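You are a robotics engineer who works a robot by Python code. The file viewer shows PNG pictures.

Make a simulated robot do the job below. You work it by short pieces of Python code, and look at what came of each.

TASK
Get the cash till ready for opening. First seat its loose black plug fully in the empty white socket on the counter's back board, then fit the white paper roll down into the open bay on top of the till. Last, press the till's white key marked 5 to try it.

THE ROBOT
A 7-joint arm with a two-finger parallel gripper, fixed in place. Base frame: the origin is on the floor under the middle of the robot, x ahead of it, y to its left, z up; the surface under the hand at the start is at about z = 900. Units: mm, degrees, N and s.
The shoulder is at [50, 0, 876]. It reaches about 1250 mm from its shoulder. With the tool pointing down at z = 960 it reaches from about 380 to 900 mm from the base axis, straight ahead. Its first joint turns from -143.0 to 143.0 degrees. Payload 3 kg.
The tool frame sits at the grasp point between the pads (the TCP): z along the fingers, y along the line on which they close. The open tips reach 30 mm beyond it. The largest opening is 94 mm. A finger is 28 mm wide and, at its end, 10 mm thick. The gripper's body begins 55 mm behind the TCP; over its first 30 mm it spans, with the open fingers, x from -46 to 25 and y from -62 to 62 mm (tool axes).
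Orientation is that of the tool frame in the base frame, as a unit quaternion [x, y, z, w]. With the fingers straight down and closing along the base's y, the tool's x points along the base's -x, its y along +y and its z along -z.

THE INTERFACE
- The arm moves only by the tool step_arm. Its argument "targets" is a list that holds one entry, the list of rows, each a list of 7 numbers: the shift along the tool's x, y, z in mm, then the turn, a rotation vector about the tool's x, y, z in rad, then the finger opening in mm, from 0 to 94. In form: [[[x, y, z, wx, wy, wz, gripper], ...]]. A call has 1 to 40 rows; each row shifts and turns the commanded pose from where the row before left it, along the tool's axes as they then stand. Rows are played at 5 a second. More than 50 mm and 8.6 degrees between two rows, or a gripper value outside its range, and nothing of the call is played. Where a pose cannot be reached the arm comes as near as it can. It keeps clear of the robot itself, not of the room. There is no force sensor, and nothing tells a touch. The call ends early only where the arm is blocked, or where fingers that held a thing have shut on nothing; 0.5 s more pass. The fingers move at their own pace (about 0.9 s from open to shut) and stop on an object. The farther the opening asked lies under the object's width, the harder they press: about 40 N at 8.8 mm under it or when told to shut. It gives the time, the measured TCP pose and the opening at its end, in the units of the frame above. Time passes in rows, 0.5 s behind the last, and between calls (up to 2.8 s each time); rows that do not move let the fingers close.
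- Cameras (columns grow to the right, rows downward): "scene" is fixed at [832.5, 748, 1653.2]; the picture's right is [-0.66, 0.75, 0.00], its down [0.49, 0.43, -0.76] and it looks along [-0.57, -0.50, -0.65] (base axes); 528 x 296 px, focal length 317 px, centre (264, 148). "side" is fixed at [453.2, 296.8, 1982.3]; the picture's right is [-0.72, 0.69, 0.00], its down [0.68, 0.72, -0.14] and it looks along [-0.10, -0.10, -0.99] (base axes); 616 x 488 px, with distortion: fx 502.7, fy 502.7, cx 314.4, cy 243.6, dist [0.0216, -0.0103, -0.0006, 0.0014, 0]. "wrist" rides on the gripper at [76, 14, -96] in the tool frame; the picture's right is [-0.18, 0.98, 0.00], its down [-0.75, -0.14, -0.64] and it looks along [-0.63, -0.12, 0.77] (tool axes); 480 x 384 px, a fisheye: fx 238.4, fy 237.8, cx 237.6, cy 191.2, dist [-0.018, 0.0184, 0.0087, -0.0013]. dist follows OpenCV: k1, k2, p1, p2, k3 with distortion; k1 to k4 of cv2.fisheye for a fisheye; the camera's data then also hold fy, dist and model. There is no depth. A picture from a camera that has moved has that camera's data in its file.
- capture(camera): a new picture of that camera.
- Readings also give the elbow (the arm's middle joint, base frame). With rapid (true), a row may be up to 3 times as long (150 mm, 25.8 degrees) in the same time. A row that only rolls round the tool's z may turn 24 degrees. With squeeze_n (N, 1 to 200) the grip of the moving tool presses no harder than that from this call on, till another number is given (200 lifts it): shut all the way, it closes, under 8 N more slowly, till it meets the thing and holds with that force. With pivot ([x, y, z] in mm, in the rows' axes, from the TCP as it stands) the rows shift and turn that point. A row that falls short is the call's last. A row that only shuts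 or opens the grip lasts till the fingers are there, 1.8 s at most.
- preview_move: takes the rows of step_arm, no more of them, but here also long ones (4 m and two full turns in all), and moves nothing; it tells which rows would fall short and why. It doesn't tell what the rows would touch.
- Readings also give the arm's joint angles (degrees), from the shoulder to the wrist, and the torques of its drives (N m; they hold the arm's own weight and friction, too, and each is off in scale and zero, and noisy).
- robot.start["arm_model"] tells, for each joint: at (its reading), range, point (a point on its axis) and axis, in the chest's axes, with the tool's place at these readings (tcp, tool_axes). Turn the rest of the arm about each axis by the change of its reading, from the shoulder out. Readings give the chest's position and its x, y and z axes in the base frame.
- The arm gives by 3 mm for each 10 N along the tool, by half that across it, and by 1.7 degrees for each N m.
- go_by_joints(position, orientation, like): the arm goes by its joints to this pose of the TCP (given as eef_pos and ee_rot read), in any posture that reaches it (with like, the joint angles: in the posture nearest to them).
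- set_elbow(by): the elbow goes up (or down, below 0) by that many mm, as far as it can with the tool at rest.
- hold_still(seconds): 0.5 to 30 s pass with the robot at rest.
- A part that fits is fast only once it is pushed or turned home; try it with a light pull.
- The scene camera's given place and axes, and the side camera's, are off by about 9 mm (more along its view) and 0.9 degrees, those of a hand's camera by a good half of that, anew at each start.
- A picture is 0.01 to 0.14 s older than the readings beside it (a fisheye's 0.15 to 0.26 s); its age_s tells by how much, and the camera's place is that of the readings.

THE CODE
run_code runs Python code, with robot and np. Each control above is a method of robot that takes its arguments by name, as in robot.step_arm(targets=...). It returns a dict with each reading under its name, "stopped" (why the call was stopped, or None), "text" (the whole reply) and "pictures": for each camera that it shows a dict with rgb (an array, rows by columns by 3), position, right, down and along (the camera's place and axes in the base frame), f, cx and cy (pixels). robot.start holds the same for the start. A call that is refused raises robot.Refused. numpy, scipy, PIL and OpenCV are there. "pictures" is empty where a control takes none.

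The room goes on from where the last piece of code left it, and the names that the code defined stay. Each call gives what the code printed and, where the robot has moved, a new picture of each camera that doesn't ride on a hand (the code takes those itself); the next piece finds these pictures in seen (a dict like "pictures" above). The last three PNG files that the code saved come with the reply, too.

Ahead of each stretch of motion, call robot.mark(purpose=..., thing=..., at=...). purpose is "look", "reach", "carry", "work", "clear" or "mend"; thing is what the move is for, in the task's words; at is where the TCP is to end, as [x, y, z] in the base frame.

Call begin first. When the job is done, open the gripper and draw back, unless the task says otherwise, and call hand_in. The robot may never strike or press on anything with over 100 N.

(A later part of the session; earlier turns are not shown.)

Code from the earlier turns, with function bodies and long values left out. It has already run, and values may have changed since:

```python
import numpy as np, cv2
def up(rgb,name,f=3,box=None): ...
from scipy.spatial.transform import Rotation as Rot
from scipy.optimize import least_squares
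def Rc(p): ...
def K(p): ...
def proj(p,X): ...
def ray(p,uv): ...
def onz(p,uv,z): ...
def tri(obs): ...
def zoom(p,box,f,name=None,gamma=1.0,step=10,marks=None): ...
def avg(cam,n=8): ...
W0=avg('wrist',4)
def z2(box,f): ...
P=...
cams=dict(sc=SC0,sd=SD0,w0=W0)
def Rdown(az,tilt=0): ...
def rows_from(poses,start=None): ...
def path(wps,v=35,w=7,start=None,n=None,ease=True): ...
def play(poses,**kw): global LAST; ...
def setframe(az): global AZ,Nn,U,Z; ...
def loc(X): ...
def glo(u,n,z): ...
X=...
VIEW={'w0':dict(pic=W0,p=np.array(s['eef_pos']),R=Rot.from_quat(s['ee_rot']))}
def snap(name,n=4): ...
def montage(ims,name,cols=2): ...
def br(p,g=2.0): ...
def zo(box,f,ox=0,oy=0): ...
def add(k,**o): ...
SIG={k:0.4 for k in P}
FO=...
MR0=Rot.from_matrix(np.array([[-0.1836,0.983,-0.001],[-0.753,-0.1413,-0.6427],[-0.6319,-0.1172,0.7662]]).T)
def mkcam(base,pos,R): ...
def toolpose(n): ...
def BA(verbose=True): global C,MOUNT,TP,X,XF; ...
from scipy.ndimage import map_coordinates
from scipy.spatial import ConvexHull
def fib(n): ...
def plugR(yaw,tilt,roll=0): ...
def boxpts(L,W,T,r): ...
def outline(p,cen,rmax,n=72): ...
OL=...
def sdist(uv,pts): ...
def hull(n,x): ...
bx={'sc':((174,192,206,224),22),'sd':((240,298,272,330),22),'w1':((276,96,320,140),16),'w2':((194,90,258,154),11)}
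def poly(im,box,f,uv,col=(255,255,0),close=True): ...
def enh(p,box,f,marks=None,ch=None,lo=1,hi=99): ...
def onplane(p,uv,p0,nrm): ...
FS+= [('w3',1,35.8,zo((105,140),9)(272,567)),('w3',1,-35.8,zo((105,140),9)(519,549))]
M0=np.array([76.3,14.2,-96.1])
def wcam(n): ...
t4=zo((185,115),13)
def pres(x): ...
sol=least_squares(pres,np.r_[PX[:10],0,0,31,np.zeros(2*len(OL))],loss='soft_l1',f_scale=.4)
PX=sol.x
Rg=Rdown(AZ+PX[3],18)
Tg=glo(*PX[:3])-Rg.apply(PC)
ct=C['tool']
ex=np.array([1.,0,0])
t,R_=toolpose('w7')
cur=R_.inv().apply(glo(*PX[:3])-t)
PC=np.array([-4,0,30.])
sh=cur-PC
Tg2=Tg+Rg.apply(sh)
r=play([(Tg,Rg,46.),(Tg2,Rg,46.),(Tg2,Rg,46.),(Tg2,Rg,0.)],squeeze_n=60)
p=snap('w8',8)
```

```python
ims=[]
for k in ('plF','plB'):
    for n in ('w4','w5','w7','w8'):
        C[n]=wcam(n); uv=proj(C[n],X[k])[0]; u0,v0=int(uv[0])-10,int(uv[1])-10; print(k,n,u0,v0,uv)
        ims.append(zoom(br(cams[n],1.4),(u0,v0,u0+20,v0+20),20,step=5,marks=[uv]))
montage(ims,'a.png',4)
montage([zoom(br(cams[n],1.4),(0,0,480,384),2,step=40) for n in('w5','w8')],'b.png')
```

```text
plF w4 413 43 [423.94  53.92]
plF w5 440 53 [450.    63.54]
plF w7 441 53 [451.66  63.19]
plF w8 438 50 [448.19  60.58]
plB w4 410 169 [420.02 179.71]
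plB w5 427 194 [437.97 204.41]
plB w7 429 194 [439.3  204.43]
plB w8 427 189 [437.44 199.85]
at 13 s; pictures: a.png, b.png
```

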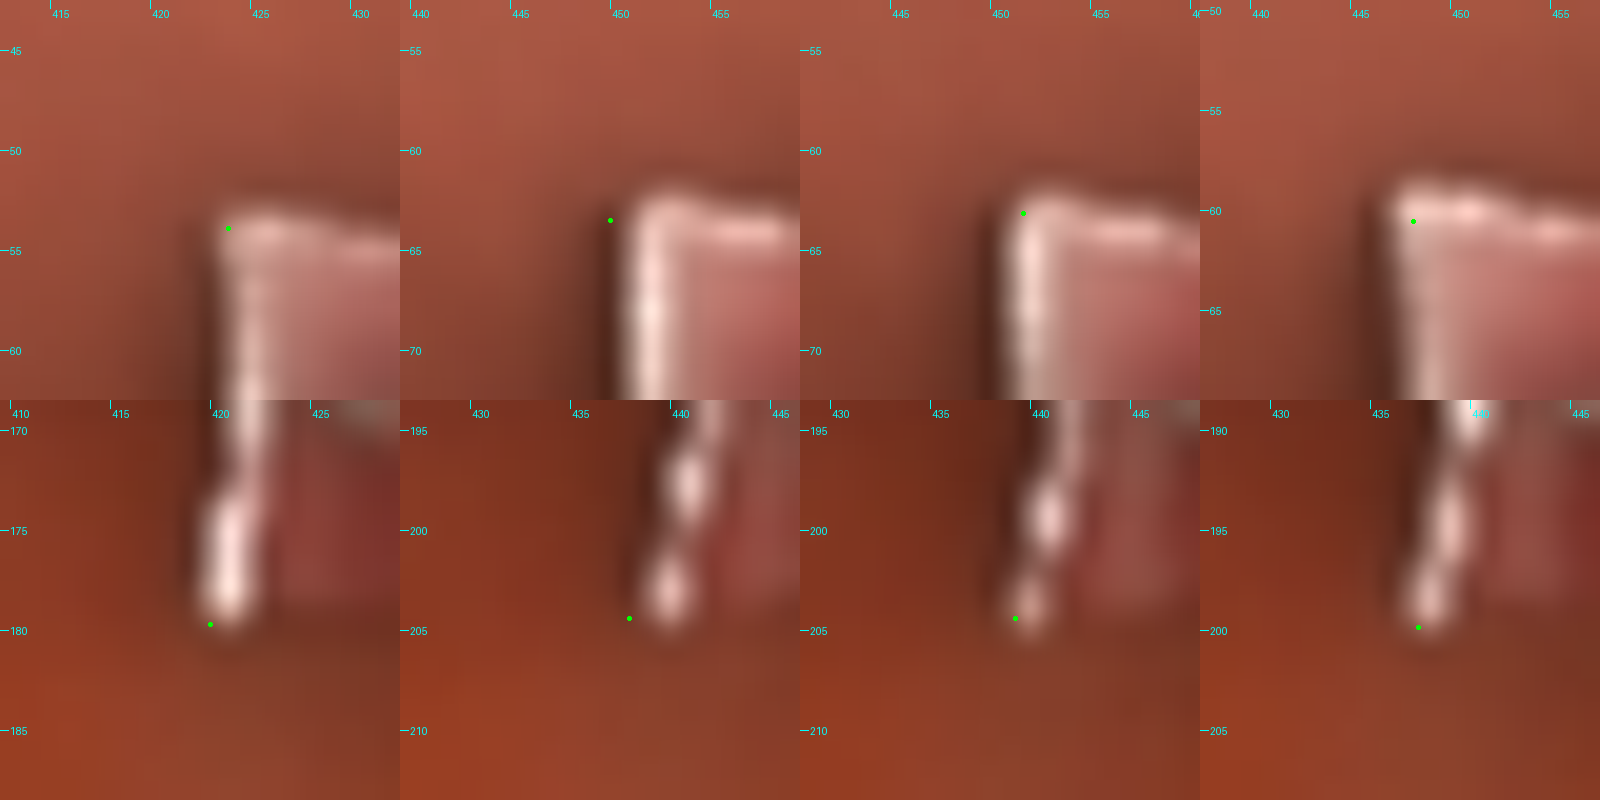

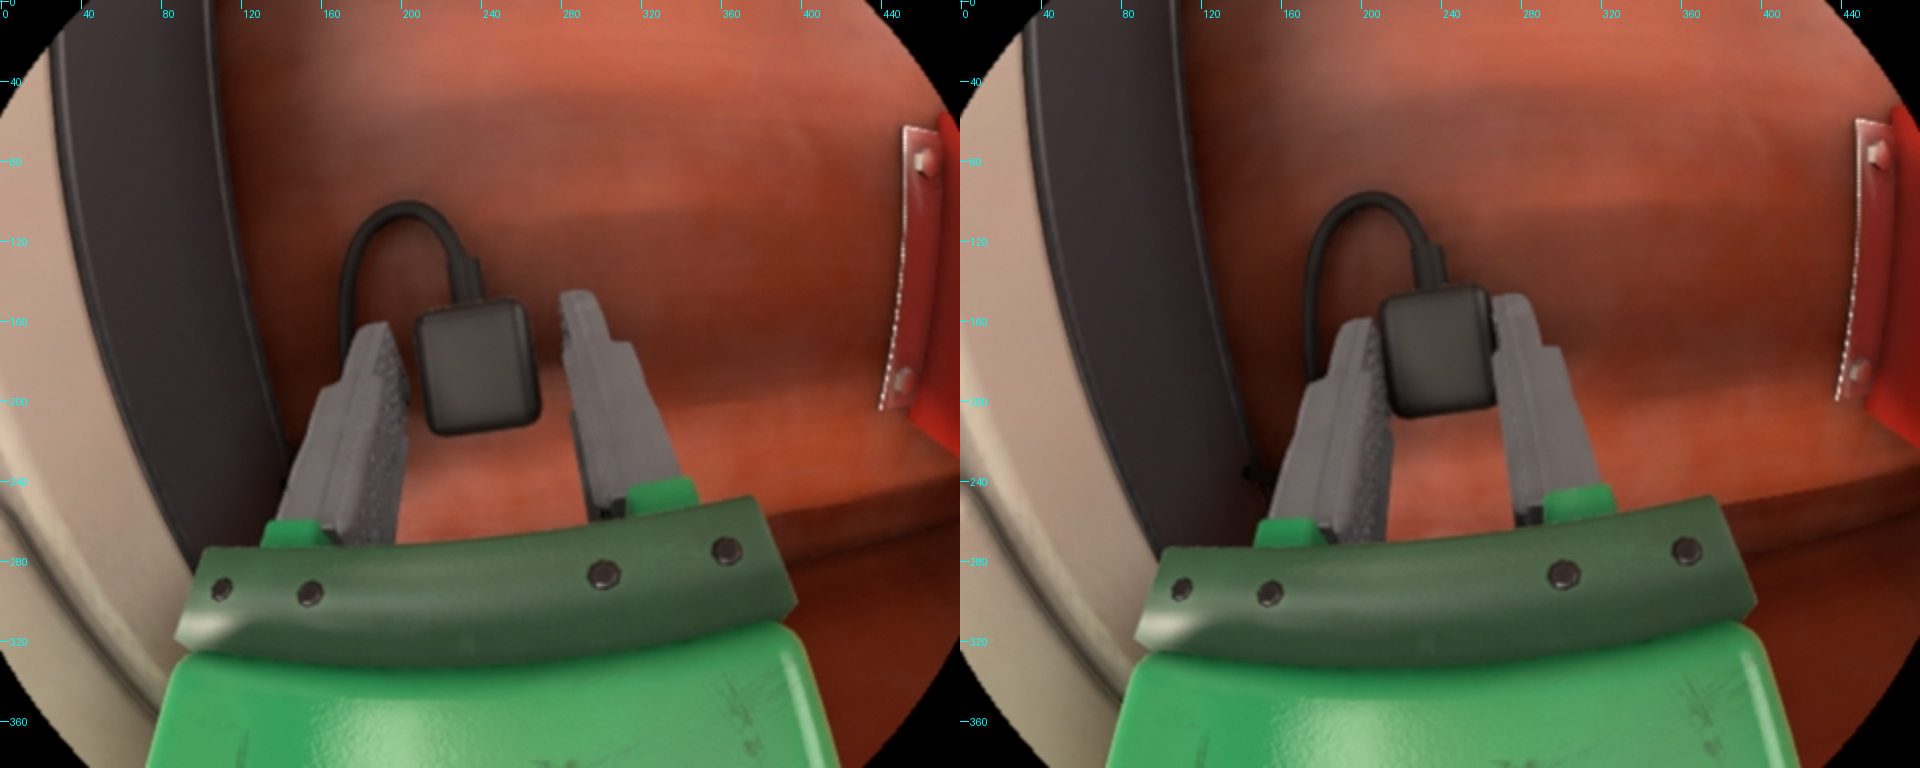

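```python
t5=zo((185,130),8); t8=zo((170,115),9)
OL['w5']=np.array([t5(*q) for q in [(172,270),(187,390),(205,520),(222,640),(245,692),(290,708),(400,694),(520,678),(630,661),(675,640),(688,595),(672,470),(652,330),(632,200),(610,160),(560,149),(480,161),(300,191),(225,204),(188,225)]])
sol=least_squares(pres,np.r_[PX,0,0],loss='soft_l1',f_scale=.4); PX=sol.x; print(PX,np.sqrt((sol.fun**2).mean()))
O8=np.array([t8(*q) for q in [(353,360),(365,470),(382,610),(400,740),(420,812),(480,850),(600,835),(720,818),(840,801),(890,515),(872,410),(855,305),(830,255),(780,241),(700,253),(480,285),(410,297),(370,318)]])
Rph=toolpose('w5')[1].inv()*plugR(*PX[3:6]); print('plug axes in tool',Rph.as_matrix().T.round(3).tolist())
BP=boxpts(*PX[6:10])
def fit_inhand(O,x0):
    def f(x): return np.r_[sdist(proj(C['tool'],Rph.apply(BP)+x),O)-PX[10],(x-x0)*.2]
    sol=least_squares(f,x0); print('in hand',sol.x,np.sqrt((sol.fun**2).mean())); return sol.x
t,R_=toolpose('w8'); x0=R_.inv().apply(glo(*PX[:3])-t); print(x0)
PH=fit_inhand(O8,x0)
SOCK=(X['holeL']+X['holeR'])/2
Rm=Rdown(46.3,-30); Tm=glo(-237,478,958)-Rm.apply(PH)
R1=Rdown(48.2,8); T1=glo(-224,521,945)-R1.apply(PH)
Ri=Rdown(45.3,-50); Ti=SOCK+Nn*44-Ri.apply(PH)
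robot.mark(purpose='carry',thing='black plug',at=[float(x) for x in Ti])
ps=path([(T1,R1,0),(Tm,Rm,0)],v=20,w=7.5)
print([loc(q+Q.apply(PH+Rph.apply([0,0,-33]))).round(0).tolist() for q,Q,g in ps])
print(robot.preview_move(targets=[rows_from(ps+[(Ti,Ri,0),(Ti-Nn*36,Ri,0)])])['text'])
r=play(ps)
p=snap('w9',8); zoom(p,(0,0,480,384),3,'a.png',0.8,step=20)
C['w9']=wcam('w9')
def hullh(x=None):
    uv=proj(C['tool'],Rph.apply(BP)+(PH if x is None else x)); return uv[ConvexHull(uv).vertices]
bx['w9']=((170,115,320,280),9)
poly(zoom(br(p,1.5),*bx['w9'],step=5,marks=proj(C['w9'],[X[k] for k in('holeL','holeR','sockBL','sockBR')])),*bx['w9'],hullh()).save('b.png')
```

```text
[-223.01  524.56  929.15    3.29   21.74    0.16   38.31   34.85   24.03    4.97   -0.11    0.97   33.27    0.26    0.29    0.21   -0.1    -0.68
   -0.2    -0.26    0.17    0.67    0.26   -0.28    0.09    0.1    -0.31] 0.21217128706437044
plug axes in tool [[0.77, 0.005, 0.638], [0.007, -1.0, -0.002], [0.638, 0.006, -0.77]]
[-4.69  0.18 29.3 ]
in hand [-4.45 -0.01 30.73] 0.18105909787021796
[[-224.0, 511.0, 901.0], [-224.0, 507.0, 912.0], [-225.0, 500.0, 919.0], [-226.0, 491.0, 924.0], [-228.0, 482.0, 929.0], [-231.0, 471.0, 935.0], [-234.0, 460.0, 941.0], [-236.0, 451.0, 945.0], [-237.0, 447.0, 947.0]]
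every row is in reach
time: 15.4
eef_pos: [517.3, 187.0, 983.7]
ee_rot: [0.889, 0.38, -0.235, 0.103]
opening: 35.0
joint angles: [-21.6, 11.4, -5.8, 20.9, -0.6, 29.9, 159.7]
joint torques: [-0.57, -19.27, 0.12, 0.97, -0.09, 2.2, -0.03]
elbow: [410.1, 204.3, 1373.6]
joints allow a turn about the tool's z of: [20.0, -340.0]
chest position: [-0.3, 0.8, 960.5]
chest axes: [[1.0, 0.0, -0.0001], [0.0, 1.0, -0.0001], [0.0001, 0.0001, 1.0]]
stopped None | meas-cmd [-0.66  0.05  1.31] [ 0.02 -0.38  0.06]
at 15 s; pictures: scene, side, a.png, b.png
```

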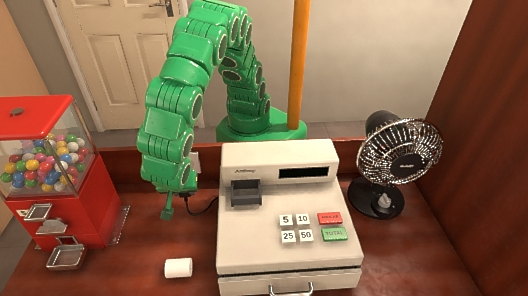

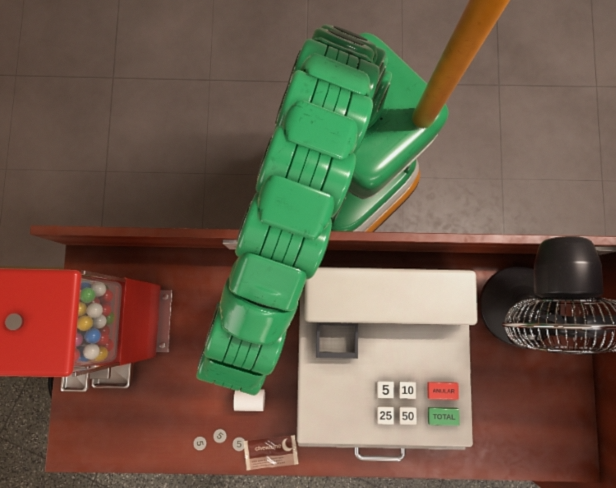

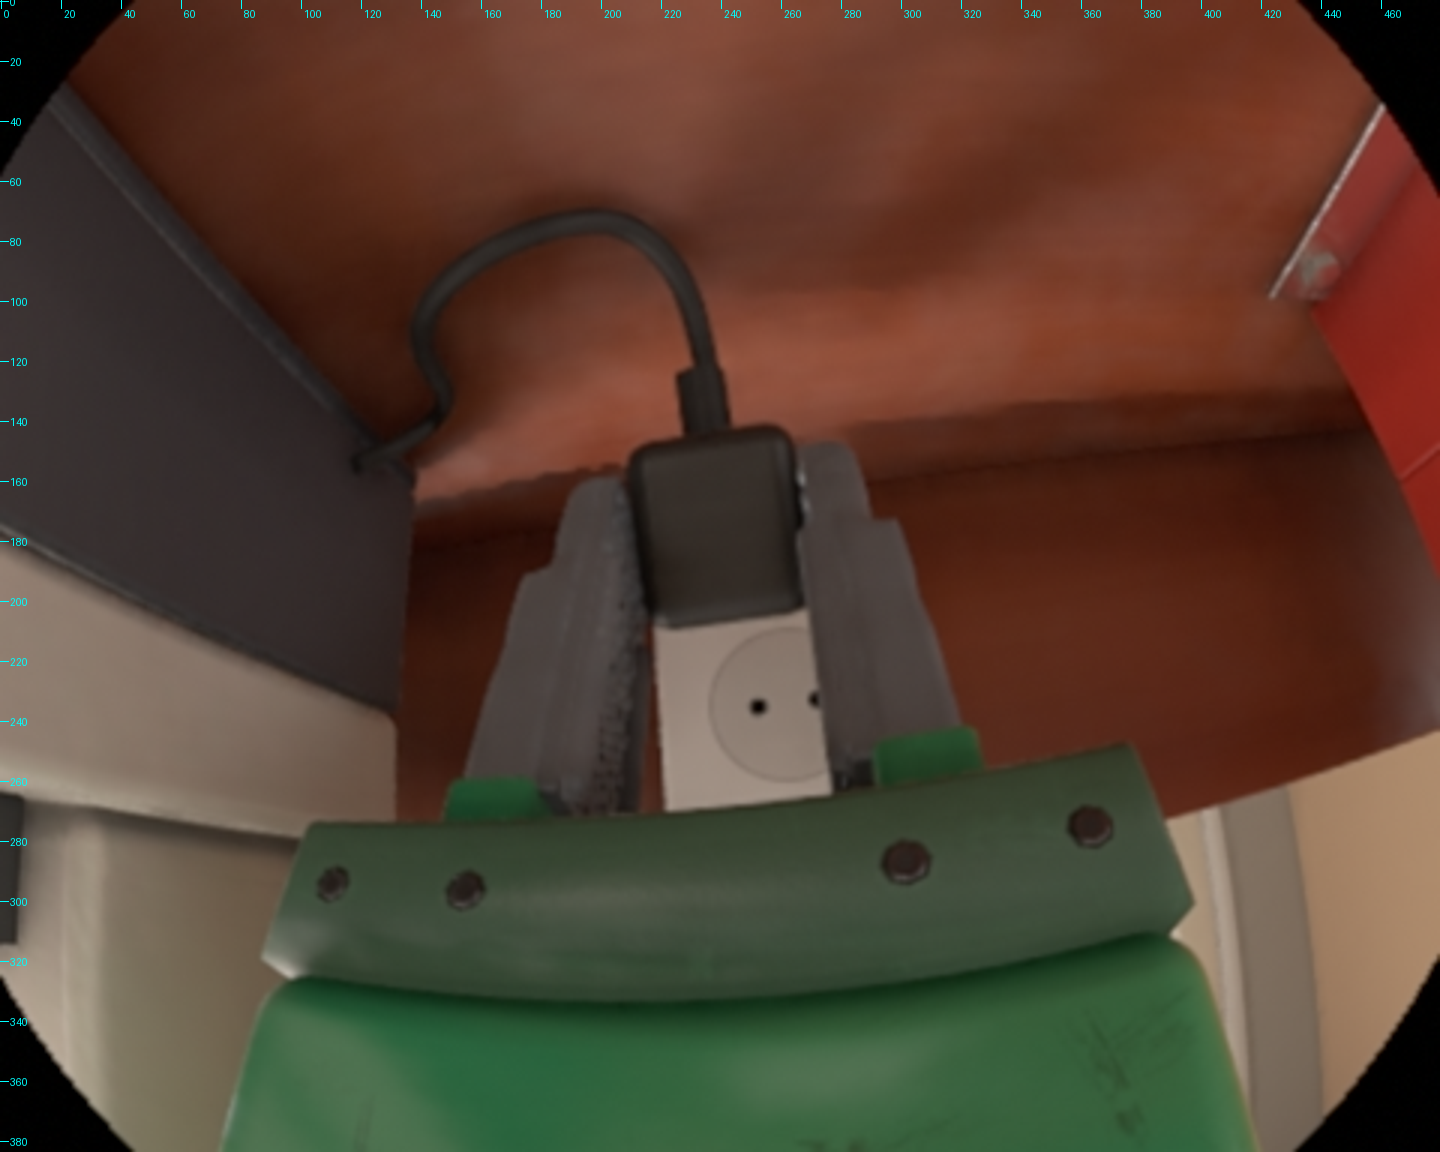

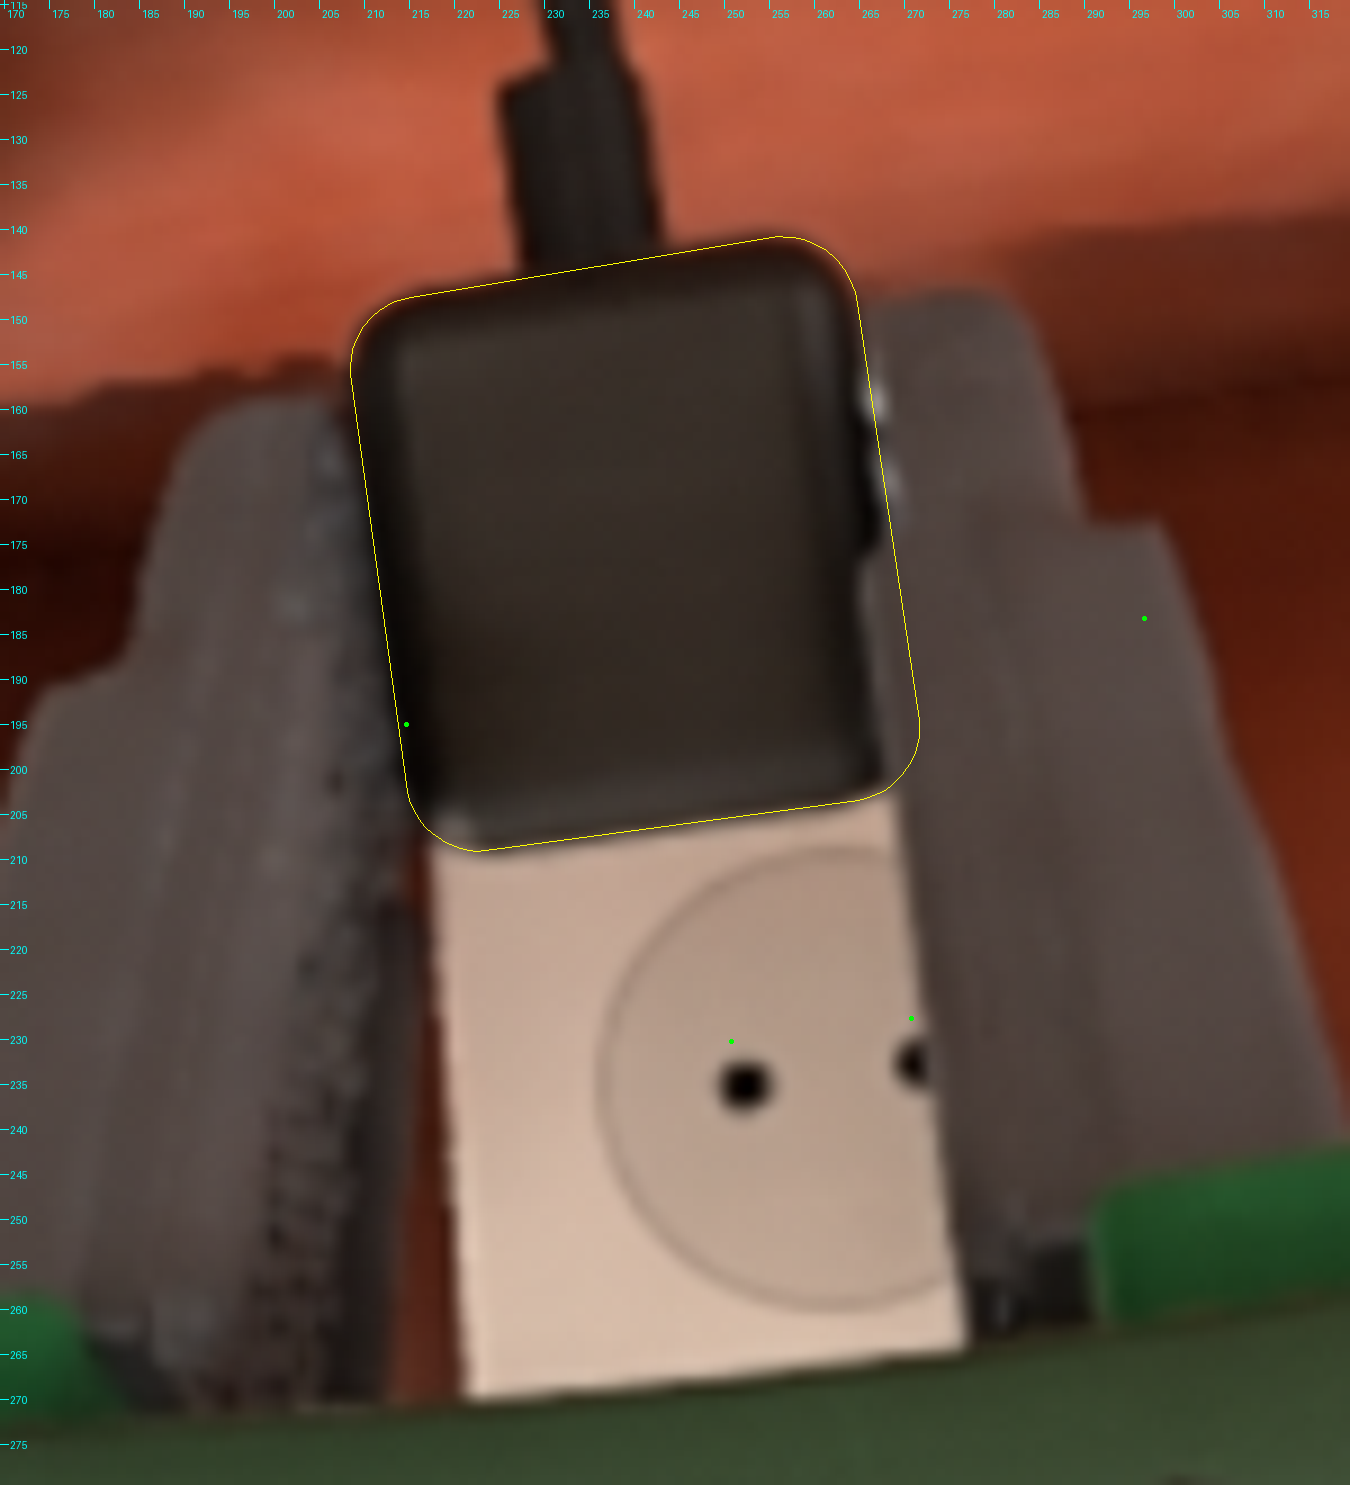

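```python
p=cams['w9']; p3=cams['w3']
montage([zoom(br(p,2),(105,135,155,185),10,step=5),zoom(br(p,1.5),(105,215,155,265),10,step=5),zoom(br(p,1.5),(0,260,50,320),8,step=5),zoom(br(p,1.5),(410,70,460,120),10,step=5),
 zoom(br(p3,2),(55,190,105,240),10,step=5),zoom(br(p3,1.5),(20,245,70,295),10,step=5)],'a.png',3)
```

```text
at 15 s; pictures: a.png
```

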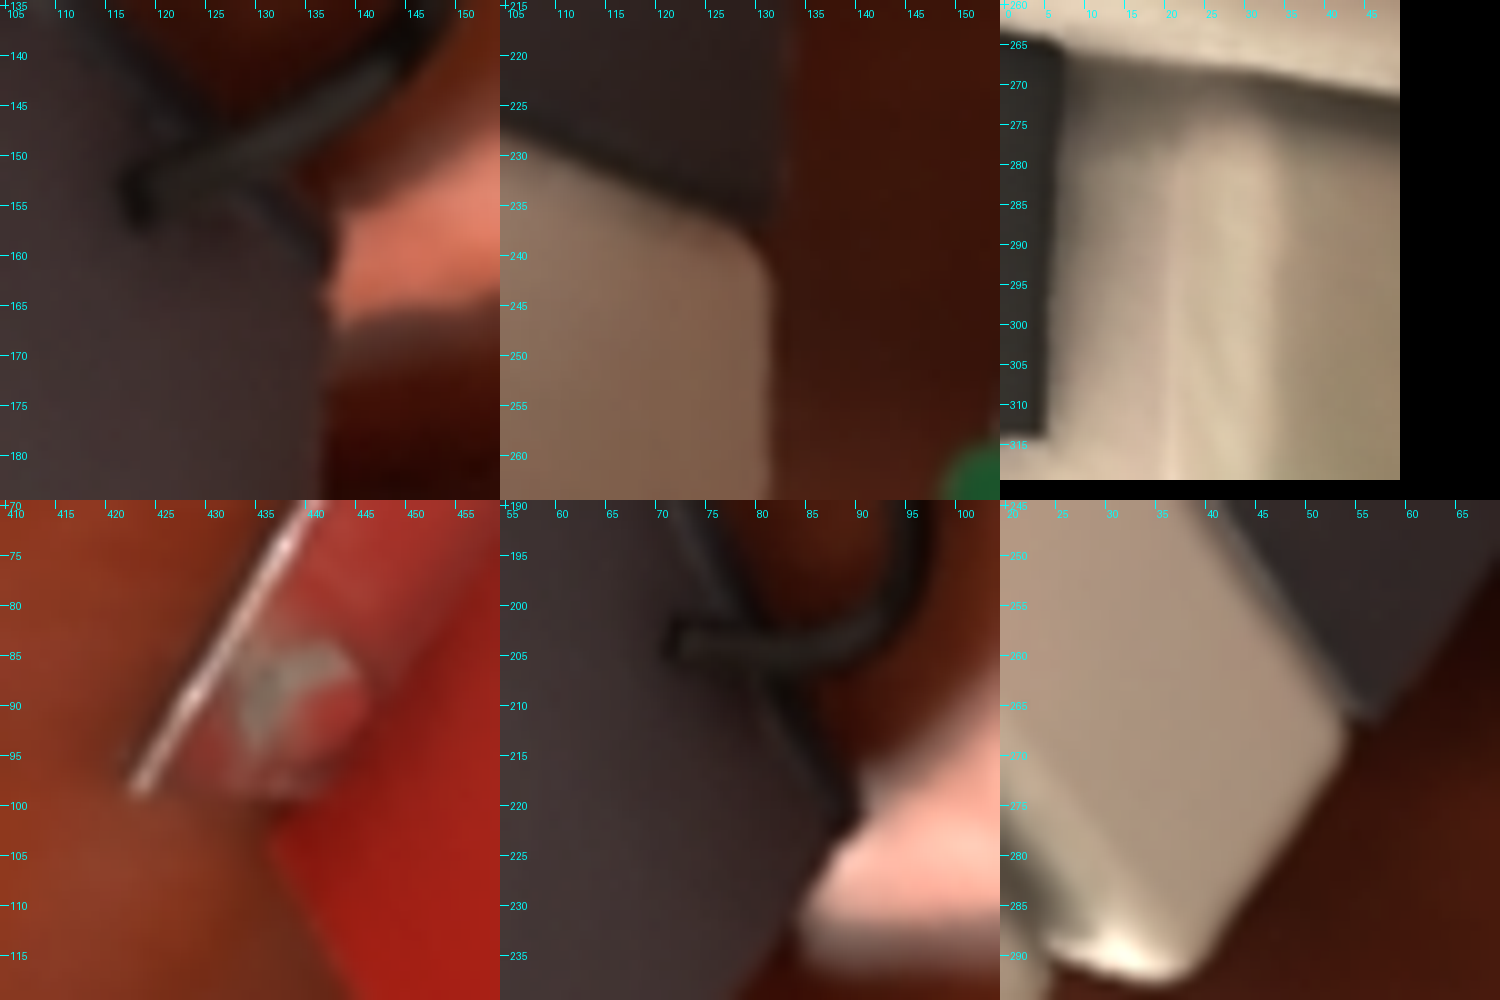

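```python
from scipy.ndimage import gaussian_filter1d
def lum(p): return p['rgb']@np.array([.3,.59,.11])
def edge(p,uv,nrm,w=4,sign=0,mode='grad',half=2):
    g=lum(p); uv=np.array(uv,float); nrm=np.array(nrm,float); nrm/=np.linalg.norm(nrm); tg=np.array([-nrm[1],nrm[0]])
    ss=np.arange(-w-2,w+2.01,.1); v=0
    for k in np.arange(-half,half+.1,.5):
        q=uv+k*tg+ss[:,None]*nrm; v=v+map_coordinates(g,[q[:,1],q[:,0]],order=3,mode='nearest',prefilter=False)
    d=gaussian_filter1d(v,4,order=1 if mode=='grad' else 2)
    d=abs(d) if sign==0 else sign*d; d[abs(ss)>w]=-1e9
    return uv+ss[np.argmax(d)]*nrm
def blob(p,uv,r=4):
    g=lum(p); uv=np.array(uv,float); yy,xx=np.mgrid[:g.shape[0],:g.shape[1]]
    for i in range(4):
        dd=np.hypot(xx-uv[0],yy-uv[1]); bg=np.median(g[(dd>r)&(dd<r+1.5)]); w=np.clip(bg*.93-g,0,None)*(dd<=r); uv=np.array([(w*xx).sum(),(w*yy).sum()])/w.sum()
    return uv
for k in('holeL','holeR'):
    for n,rr in(('w1',3),('w2',4.5),('sc',2.2)): o=P[k][n]; P[k][n]=tuple(blob(cams[n],o,rr)); print(k,n,np.array(P[k][n])-o)
add('holeR',w9=tuple(blob(p,(252.3,235),5))); add('plB',w9=(422.9,98.9),w4=(420.6,179.5)); add('plF',w4=(424.2,53.5))
add('bayBL',w9=(5.3,314.3)); add('lead',w9=(118.7,154.3),w3=(72.2,203.4),w2=(164.3,168.8)); SIG['lead']=.7
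add('tb',w9=(138.6,158.5),w3=(90.8,221.3)); SIG['tb']=1.
LN={'foot':{},'top':{},'circ':{}}
def seg(n,a_,b_,k,nrm=(0,1),w=3,sign=0): return [edge(cams[n],np.array(a_)+(np.array(b_)-a_)*t,nrm,w,sign) for t in np.linspace(0,1,k)]
LN['foot']['w9']=seg('w9',(142,182),(178,174.5),3,sign=-1)+seg('w9',(296,159.5),(370,150),4,sign=-1)+seg('w9',(385,148.5),(448,143),3,sign=-1)
LN['foot']['w2']=seg('w2',(202,208.5),(288,200),4,sign=-1)+seg('w2',(342,193),(420,181),4,sign=-1)
LN['foot']['w3']=seg('w3',(198,251.5),(295,244.5),4,sign=-1)
LN['top']['w9']=seg('w9',(394,271),(435,257),3,sign=1)+seg('w9',(448,253),(474,243.5),2,sign=1)
LN['top']['sc']=seg('sc',(110,151),(215,145.7),5,w=1.5,sign=-1)
LN['top']['sd']=seg('sd',(60,235),(500,242.5),10,w=2,sign=-1)
LN['top']['w1']=seg('w1',(225,207),(310,230),4,w=3,sign=1)
def circpts(n,cam,cen,rc,ok,w=2.5):
    out=[]
    for t in np.radians(np.arange(0,360,12)):
        d=np.cos(t)*U+np.sin(t)*Z; q=proj(cam,[cen+rc*d,cen+(rc+1)*d])
        if ok(q[0]): out.append(edge(cams[n],q[0],q[1]-q[0],w,1,'ridge',1.5))
    return out
LN['circ']['w2']=circpts('w2',C['w2'],SOCK,24.6,lambda q:True)
LN['circ']['w9']=circpts('w9',C['w9'],SOCK+4.6*Z-.8*U,24.3,lambda q:q[0]<264+(q[1]-205)*.13)
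montage([zoom(cams[n],(0,0,480,384),2,gamma=.7,step=40,marks=sum([LN[k].get(n,[]) for k in LN],[])) for n in('w9','w2','w1','sd')],'a.png')
def BA2(verbose=True,fs=True):
    global C,X,MOUNT,TP,XF,G
    vn=[n for n in VIEW if any(n in o for o in P.values())]; ks=[k for k in P if len(P[k])>=2 and k not in('plug','roll')]
    T0={n:toolpose(n) for n in vn}; F0={n:Rot.from_matrix(Rc(cams[n]).T) for n in('sc','sd')}
    nv=len(vn); o1=28; off=o1+6*nv
    def unpack(x):
        C={}; TP={}
        for i,n in enumerate(('sc','sd')): C[n]=mkcam(cams[n],cams[n]['position']+x[6*i:6*i+3],Rot.from_rotvec(np.radians(x[6*i+3:6*i+6]))*F0[n])
        m=M0+x[12:15]; mr=Rot.from_rotvec(np.radians(x[15:18]))*MR0
        C['tool']=mkcam(W0,m,mr)
        for i,n in enumerate(vn):
            e=x[o1+6*i:o1+6+6*i]; R=Rot.from_rotvec(np.radians(e[3:]))*T0[n][1]; p=T0[n][0]+e[:3]+(R.apply([0,0,200])-T0[n][1].apply([0,0,200])); TP[n]=(p,R)
            C[n]=mkcam(cams[n],p+R.apply(m),R*mr)
        for n in vn+['tool']: C[n].update(f=W0['f']*(1+x[25]/100),fy=W0['fy']*(1+x[25]/100),cx=W0['cx']+x[26],cy=W0['cy']+x[27])
        return C,TP,(m,mr),x[off:].reshape(-1,3)
    idx={n:[i for i,k in enumerate(ks) if n in P[k]] for n in ['sc','sd']+vn}
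    uvs={n:np.array([P[ks[i]][n] for i in idx[n]]) for n in idx}; sg={n:np.array([SIG.get(ks[i],.4) for i in idx[n]])[:,None] for n in idx}
    def res(x,show=False):
        C,TP,M,XX=unpack(x); r=[x[0:3]/7,x[3:6]/.6,x[6:9]/7,x[9:12]/.6,x[12:15]/3.5,x[15:18]/.35,[x[18]/2,x[19]/.7,x[25]/(.3 if fs else .001),(x[26]+.25)/.7,(x[27]+.25)/.7]]
        for i in range(nv): r+=[x[o1+6*i:o1+3+6*i]/1.2,x[o1+3+6*i:o1+6+6*i]/.4]
        for n in idx:
            e=(proj(C[n],XX[idx[n]])-uvs[n]); r.append((e/sg[n]).ravel())
            if show: print(n,'rms',np.sqrt((e**2).mean()).round(2),[(ks[i],ee.round(1).tolist()) for i,ee in zip(idx[n],e) if abs(ee).max()>.8])
        e=proj(C['tool'],[[sx*(12+x[18]),sy*g/2,30+x[19]] for sx,sy,g,uv in FO])-np.array([f[3] for f in FO]); r.append(e.ravel()/.7)
        e=proj(C['sc'],[TP[n][0]+TP[n][1].apply([sx*(12+x[18]),y,30+x[19]]) for n,sx,y,uv in FS])-np.array([f[3] for f in FS]); r.append(e.ravel()/.7)
        D=dict(zip(ks,XX))
        for grp in (('k5','k10','kred'),('k25','k50','kgrn'),('dTL','dTR'),('dBL','dBR'),('holeL','holeR'),('sockBL','sockBR'),('plF','plB'),('coinA','coinB'),('bayFR','bayFL','bayBR','bayBL')):
            zz=np.array([D[k][2] for k in grp]); r.append((zz-zz.mean())/.2)
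        az=np.radians(45.3+x[20]); n_=np.array([np.cos(az),np.sin(az),0]); u_=np.array([-n_[1],n_[0],0]); b0=glo(-242,385+x[21],0)
        r.append([(D['holeL']-D['holeR'])@n_/.1,(D['sockBL']-D['sockBR'])@n_/.3,(D['coinA'][2]-902-x[22])/1.])
        for k,zz in(('foot',900+x[22]),('top',1034+x[23])):
            for n,pts in LN[k].items():
                nr=np.cross(b0+zz*Z-C[n]['position'],u_); nr/=np.linalg.norm(nr); e=np.array([ray(C[n],q)@nr for q in pts])*C[n]['f']; r.append(e/.6)
                if show: print(k,n,e.round(1))
        cen=(D['holeL']+D['holeR'])/2
        for n,pts in LN['circ'].items():
            e=np.array([np.linalg.norm(onplane(C[n],q,cen,n_)-cen) for q in pts])-24.5-x[24]; r.append(e/.5)
            if show: print('circ',n,e.std().round(2),e.mean().round(2))
        return np.concatenate(r)
    x0=np.r_[np.zeros(off),np.concatenate([X[k] if k in X else tri([(C[n],uv) for n,uv in P[k].items()])[0] for k in ks])]
    x0[:18]=[-8,-3.8,-13.5,0,.46,-.73,-2.4,.8,-5,.16,.41,-.26,6,.85,4.2,.1,.6,.4]
    sol=least_squares(res,x0,loss='soft_l1',f_scale=2,x_scale='jac',max_nfev=15); x=sol.x
    C2,TP,MOUNT,XX=unpack(x); C.update(C2); X=dict(zip(ks,XX)); XF=(12+x[18],30+x[19]); G=dict(az=45.3+x[20],nb=385+x[21],zc=900+x[22],zt=1034+x[23],rc=24.5+x[24])
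    sd=np.sqrt(np.diag(np.linalg.inv(sol.jac.T@sol.jac)))
    if verbose:
        res(x,True); print('sc',x[:6],'sd',x[6:12]); print('mount',x[12:18],'+-',sd[12:18],'finger',XF); print(G,sd[20:25],'intr',x[25:28],sd[25:28])
        for i,n in enumerate(vn): print(n,'dTCP',loc(TP[n][0]-T0[n][0]),'rot',loc(x[o1+3+6*i:o1+6+6*i]))
        for i,k in enumerate(ks): print(k,loc(X[k]),sd[off+3*i:off+3*i+3])
BA2()
```

```text
holeL w1 [0.16 0.05]
holeL w2 [-0.04 -0.03]
holeL sc [0.09 0.08]
holeR w1 [0.16 0.09]
holeR w2 [-0.01  0.07]
holeR sc [-0.    0.07]
sc rms 0.27 [('towBR', [-0.6, -1.3])]
sd rms 0.31 [('towBR', [-0.5, 1.2])]
w0 rms 0.44 [('towBL', [-0.9, -0.2]), ('sockBR', [0.2, -1.1])]
w1 rms 0.23 []
w2 rms 0.13 []
w3 rms 0.2 []
w4 rms 0.05 []
w9 rms 0.24 []
foot w9 [-1.2  1.2  1.5 -1.8 -0.4 -0.5 -0.5 -0.7 -0.4  0.1]
foot w2 [ 1.7  1.3  1.9 -0.1  1.3  1.7 -0.9 -0.6]
foot w3 [ 0.9 -0.4  1.  -0.5]
top w9 [-0.2 -0.1  0.1  0.   0. ]
top sc [ 0.1  0.2  0.3  0.4 -0.1]
top sd [-0.3 -0.1 -0.1 -0.  -2.1 -0.2 -0.5 -0.4 -0.4 -0.4]
top w1 [ 0.5  0.2 -0.1  0.1]
circ w2 0.15 -0.05
circ w9 0.16 0.08
sc [ -7.92  -3.67 -13.59  -0.04   0.51  -0.72] sd [-2.38  1.2  -5.97  0.14  0.42 -0.26]
mount [5.91 0.95 4.26 0.16 0.6  0.35] +- [0.64 0.56 0.94 0.18 0.22 0.21] finger (np.float64(13.269658642050791), np.float64(29.632612997966454))
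{'az': np.float64(45.00407171683878), 'nb': np.float64(385.5640585852497), 'zc': np.float64(897.1401082629604), 'zt': np.float64(1037.500284917032), 'rc': np.float64(24.331325365018557)} [0.21 1.18 1.61 1.3  0.13] intr [-0.02  0.02  0.05] [0.23 0.66 0.63]
w0 dTCP [-0.82  0.2   0.37] rot [ 0.06 -0.01 -0.2 ]
w1 dTCP [ 0.4  -0.31  1.67] rot [-0.01  0.14  0.92]
w2 dTCP [ 0.22  0.13 -0.85] rot [ 0.16  0.05 -0.12]
w3 dTCP [-0.02 -0.64  0.07] rot [0.24 0.12 0.1 ]
w4 dTCP [ 0.69 -0.55 -0.3 ] rot [ 0.08  0.18 -0.15]
w9 dTCP [ 1.16  2.79 -1.81] rot [-0.96  0.53  0.32]
k5 [  26.19  659.14 1032.32] [1.3  1.13 1.36]
k10 [  66.37  659.76 1032.33] [1.36 1.18 1.37]
k25 [  25.5   704.67 1033.02] [1.38 1.17 1.43]
k50 [  66.    704.56 1032.97] [1.43 1.22 1.43]
kred [ 131.38  659.89 1032.29] [1.47 1.29 1.37]
kgrn [ 131.    704.38 1032.95] [1.55 1.32 1.43]
tillFL [-132.47  758.94 1018.28] [2.02 1.89 3.23]
tillFR [ 184.5   758.19 1017.74] [2.71 2.29 4.66]
towFR [ 173.76  537.94 1099.45] [1.78 1.66 2.78]
towBR [ 173.03  448.52 1101.41] [1.73 1.85 3.17]
towBL [-120.07  445.58 1095.77] [1.82 2.06 2.87]
towFL [-121.08  537.78 1095.49] [2.04 2.14 4.63]
bayFR [ -25.27  601.92 1047.07] [1.05 0.98 1.1 ]
bayFL [-100.94  601.38 1047.13] [0.93 0.91 1.09]
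holeL [-251.78  393.63  978.86] [1.06 1.16 1.27]
holeR [-232.94  393.72  978.8 ] [1.05 1.13 1.27]
sockTL [-284.16  392.52 1020.16] [1.26 1.67 1.97]
sockTR [-200.45  390.98 1018.69] [1.29 1.72 2.33]
sockBL [-283.61  394.1   938.28] [1.23 1.48 1.68]
sockBR [-200.65  394.5   938.32] [1.25 1.33 1.68]
bayBR [ -25.53  538.28 1047.12] [1.06 0.99 1.11]
bayBL [-100.9   538.18 1047.23] [0.93 0.89 1.08]
bayFLb [-101.59  601.21 1018.65] [1.2  1.07 1.4 ]
dTL [  22.3   538.16 1079.88] [1.36 1.06 1.75]
dBL [  22.41  538.25 1045.17] [1.39 1.11 1.93]
dTR [ 152.07  538.53 1079.89] [1.9  1.39 1.74]
dBR [ 151.59  538.08 1045.17] [1.95 1.43 1.93]
coinA [-294.64  772.7   900.  ] [1.76 1.41 1.87]
coinB [-334.77  787.57  900.03] [1.89 1.5  1.88]
plF [-409.    606.12  900.5 ] [1.4  1.35 1.54]
plB [-408.61  476.3   900.4 ] [1.23 1.52 1.53]
rollR [-205.92  698.11  918.13] [1.3 1.3 2.2]
lead [-136.19  477.43  919.07] [2.14 1.12 1.95]
tb [-133.1   440.36  902.15] [4.17 1.42 3.08]
at 15 s; pictures: a.png
```

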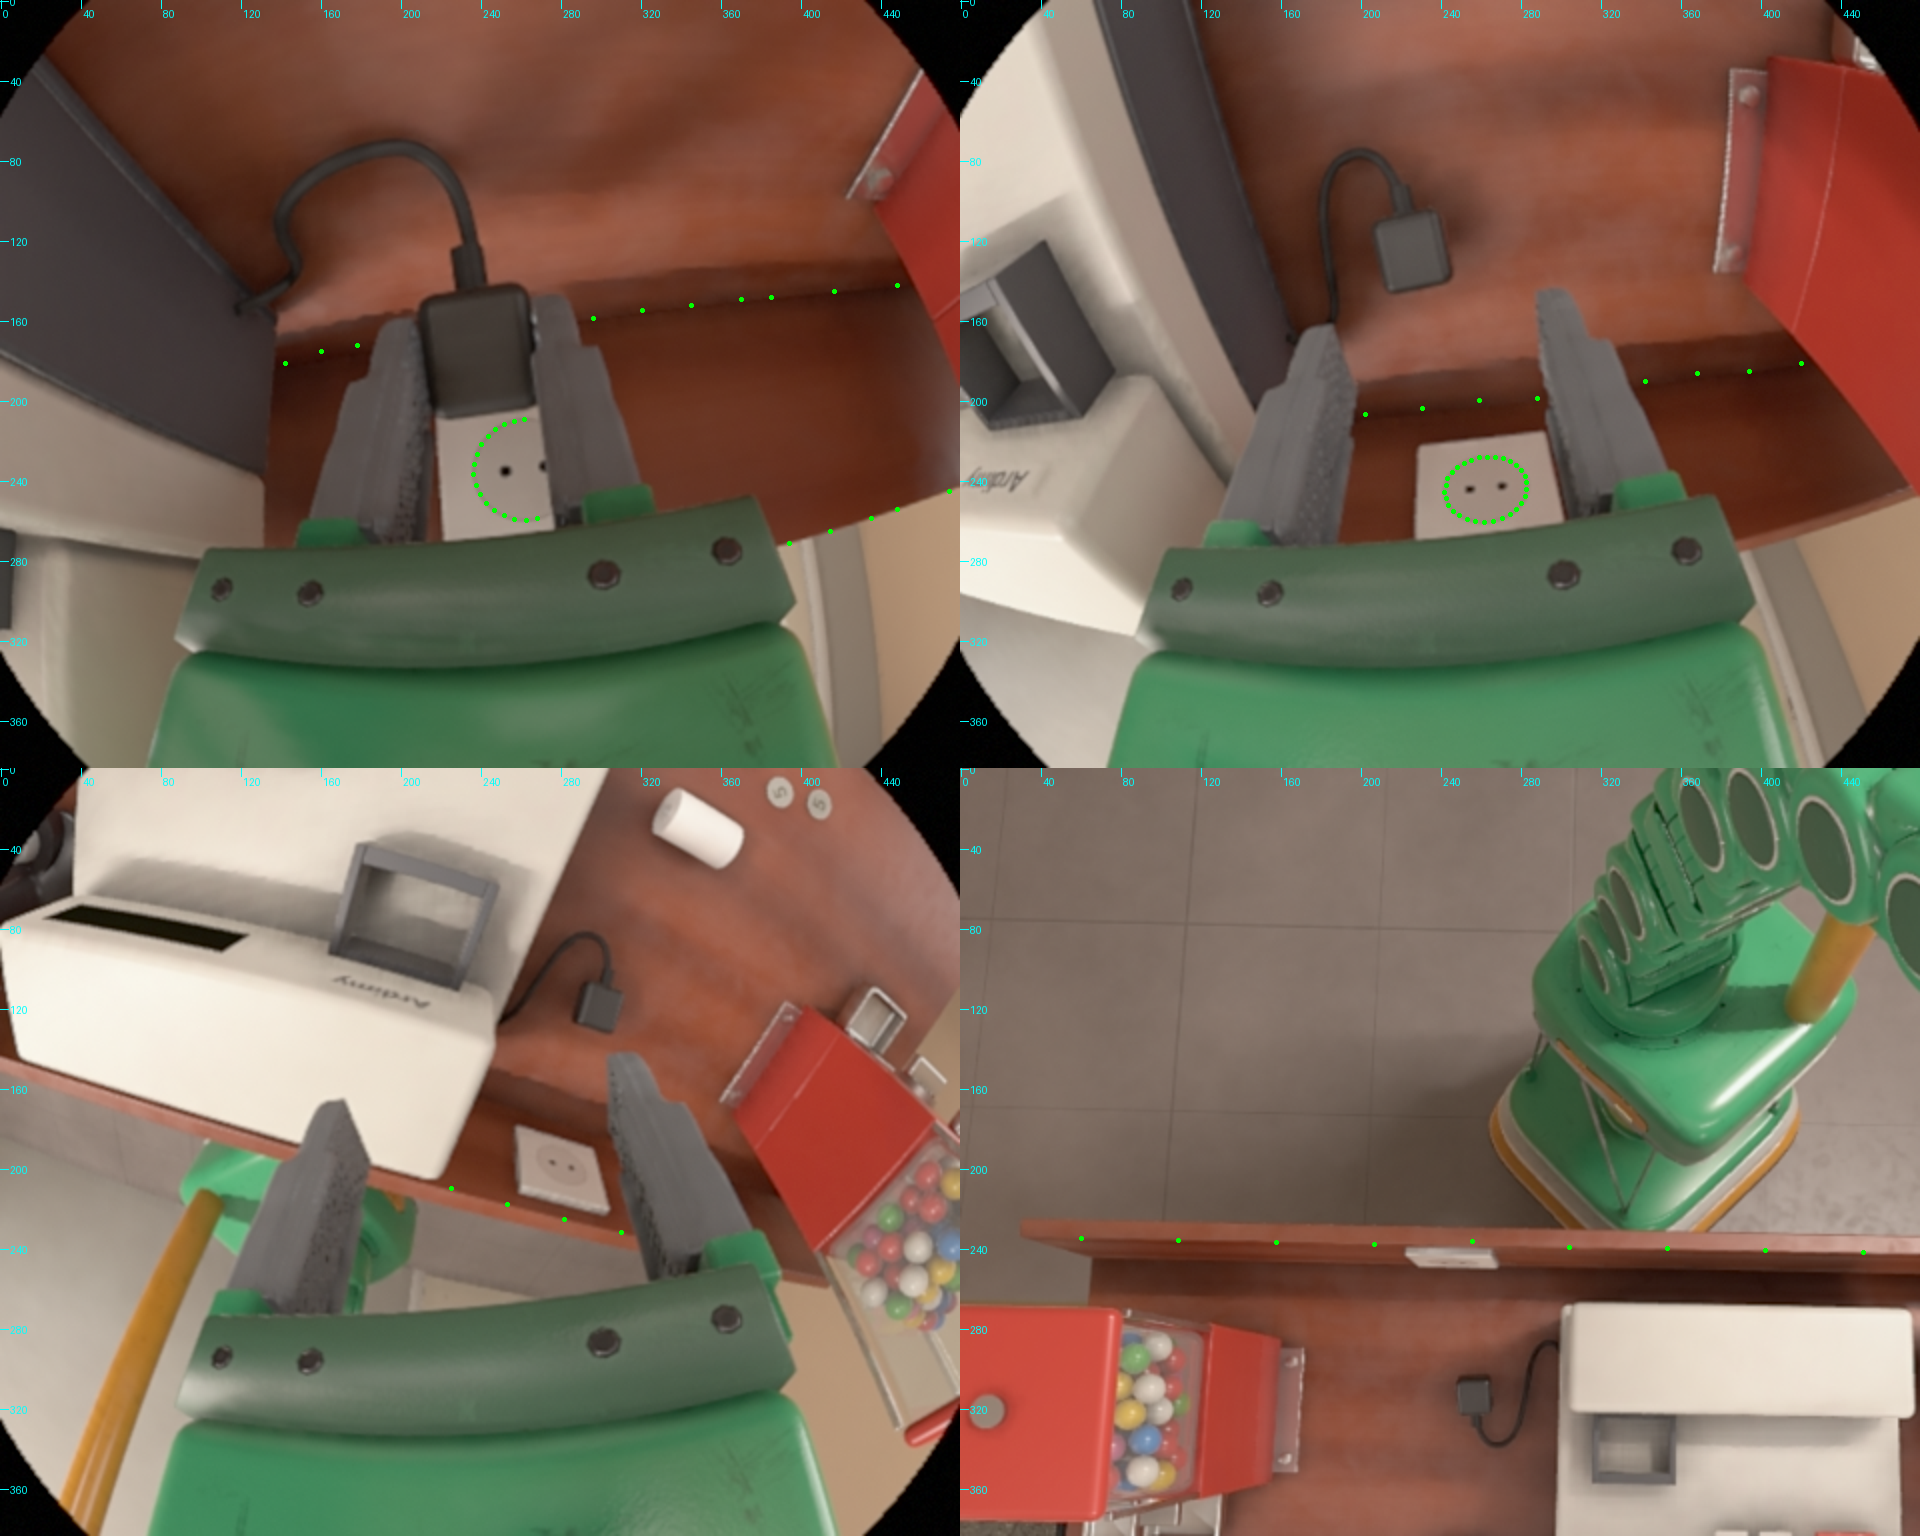

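```python
SOCK=(X['holeL']+X['holeR'])/2
NS=np.array([np.cos(np.radians(45.05)),np.sin(np.radians(45.05)),0]); US=np.cross(Z,NS)
PH=fit_inhand(O8,PH)
TIP=PH+Rph.apply([0.7,0,-32]); TIP[1]=PH[1]; print('tip in tool',TIP)
Rtrue=Rdown(45.05,-50.9)
def command_for(n,tip,Rt,pt=None,true=None):
    pt=TIP if pt is None else pt
    v=VIEW[n]; t,R=true or TP[n]; dR=R*v['cR'].inv(); dp=t+R.apply(pt)-(v['cp']+v['cR'].apply(pt))
    Rcmd=dR.inv()*Rt; return tip-dp-Rcmd.apply(pt),Rcmd
Ti,Ri=command_for('w9',SOCK+8*NS,Rtrue)
ps=path([(Ti,Ri,0)],v=18,w=6)
pv=robot.preview_move(targets=[rows_from(ps+[(Ti-NS*36,Ri,0)])])['text']; print(pv); assert 'every row' in pv
robot.mark(purpose='carry',thing='black plug',at=[float(x) for x in Ti])
r=play(ps)
p=snap('w10',8); zoom(p,(0,0,480,384),3,'a.png',0.8,step=20)
def camat(t,R): return mkcam(C['tool'],t+R.apply(MOUNT[0]),R*MOUNT[1])
C['w10']=camat(SOCK+8*NS-Rtrue.apply(TIP),Rtrue)
bx['w10']=((180,110,320,260),10)
def sockpoly(cam): return proj(cam,[SOCK+41.4*(a_*US+b_*Z) for a_,b_ in((1,1),(1,-1),(-1,-1),(-1,1))])
poly(poly(zoom(br(p,1.5),*bx['w10'],step=5,marks=proj(C['w10'],[X[k] for k in('holeL','holeR')])),*bx['w10'],hullh()),*bx['w10'],sockpoly(C['w10']),(0,255,255)).save('b.png')
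```

```text
in hand [-4.54  0.02 30.87] 0.16799843657834146
tip in tool [-24.4    0.02  55.97]
every row is in reach
time: 17.0
eef_pos: [495.6, 152.3, 995.0]
ee_rot: [0.831, 0.343, -0.404, 0.171]
opening: 35.0
joint angles: [-18.9, 14.1, -8.6, 18.3, -3.7, 37.7, 160.1]
joint torques: [-0.03, -23.13, 0.36, -1.47, -0.38, 1.88, -0.03]
elbow: [442.0, 230.9, 1328.4]
joints allow a turn about the tool's z of: [10.0, -340.0]
chest position: [-0.3, 0.8, 960.5]
chest axes: [[1.0, 0.0, -0.0001], [0.0, 1.0, -0.0001], [0.0001, 0.0001, 1.0]]
stopped None | meas-cmd [ 0.64 -0.94  0.03] [ 0.02 -0.16  0.31]
at 17 s; pictures: scene, side, a.png, b.png
```

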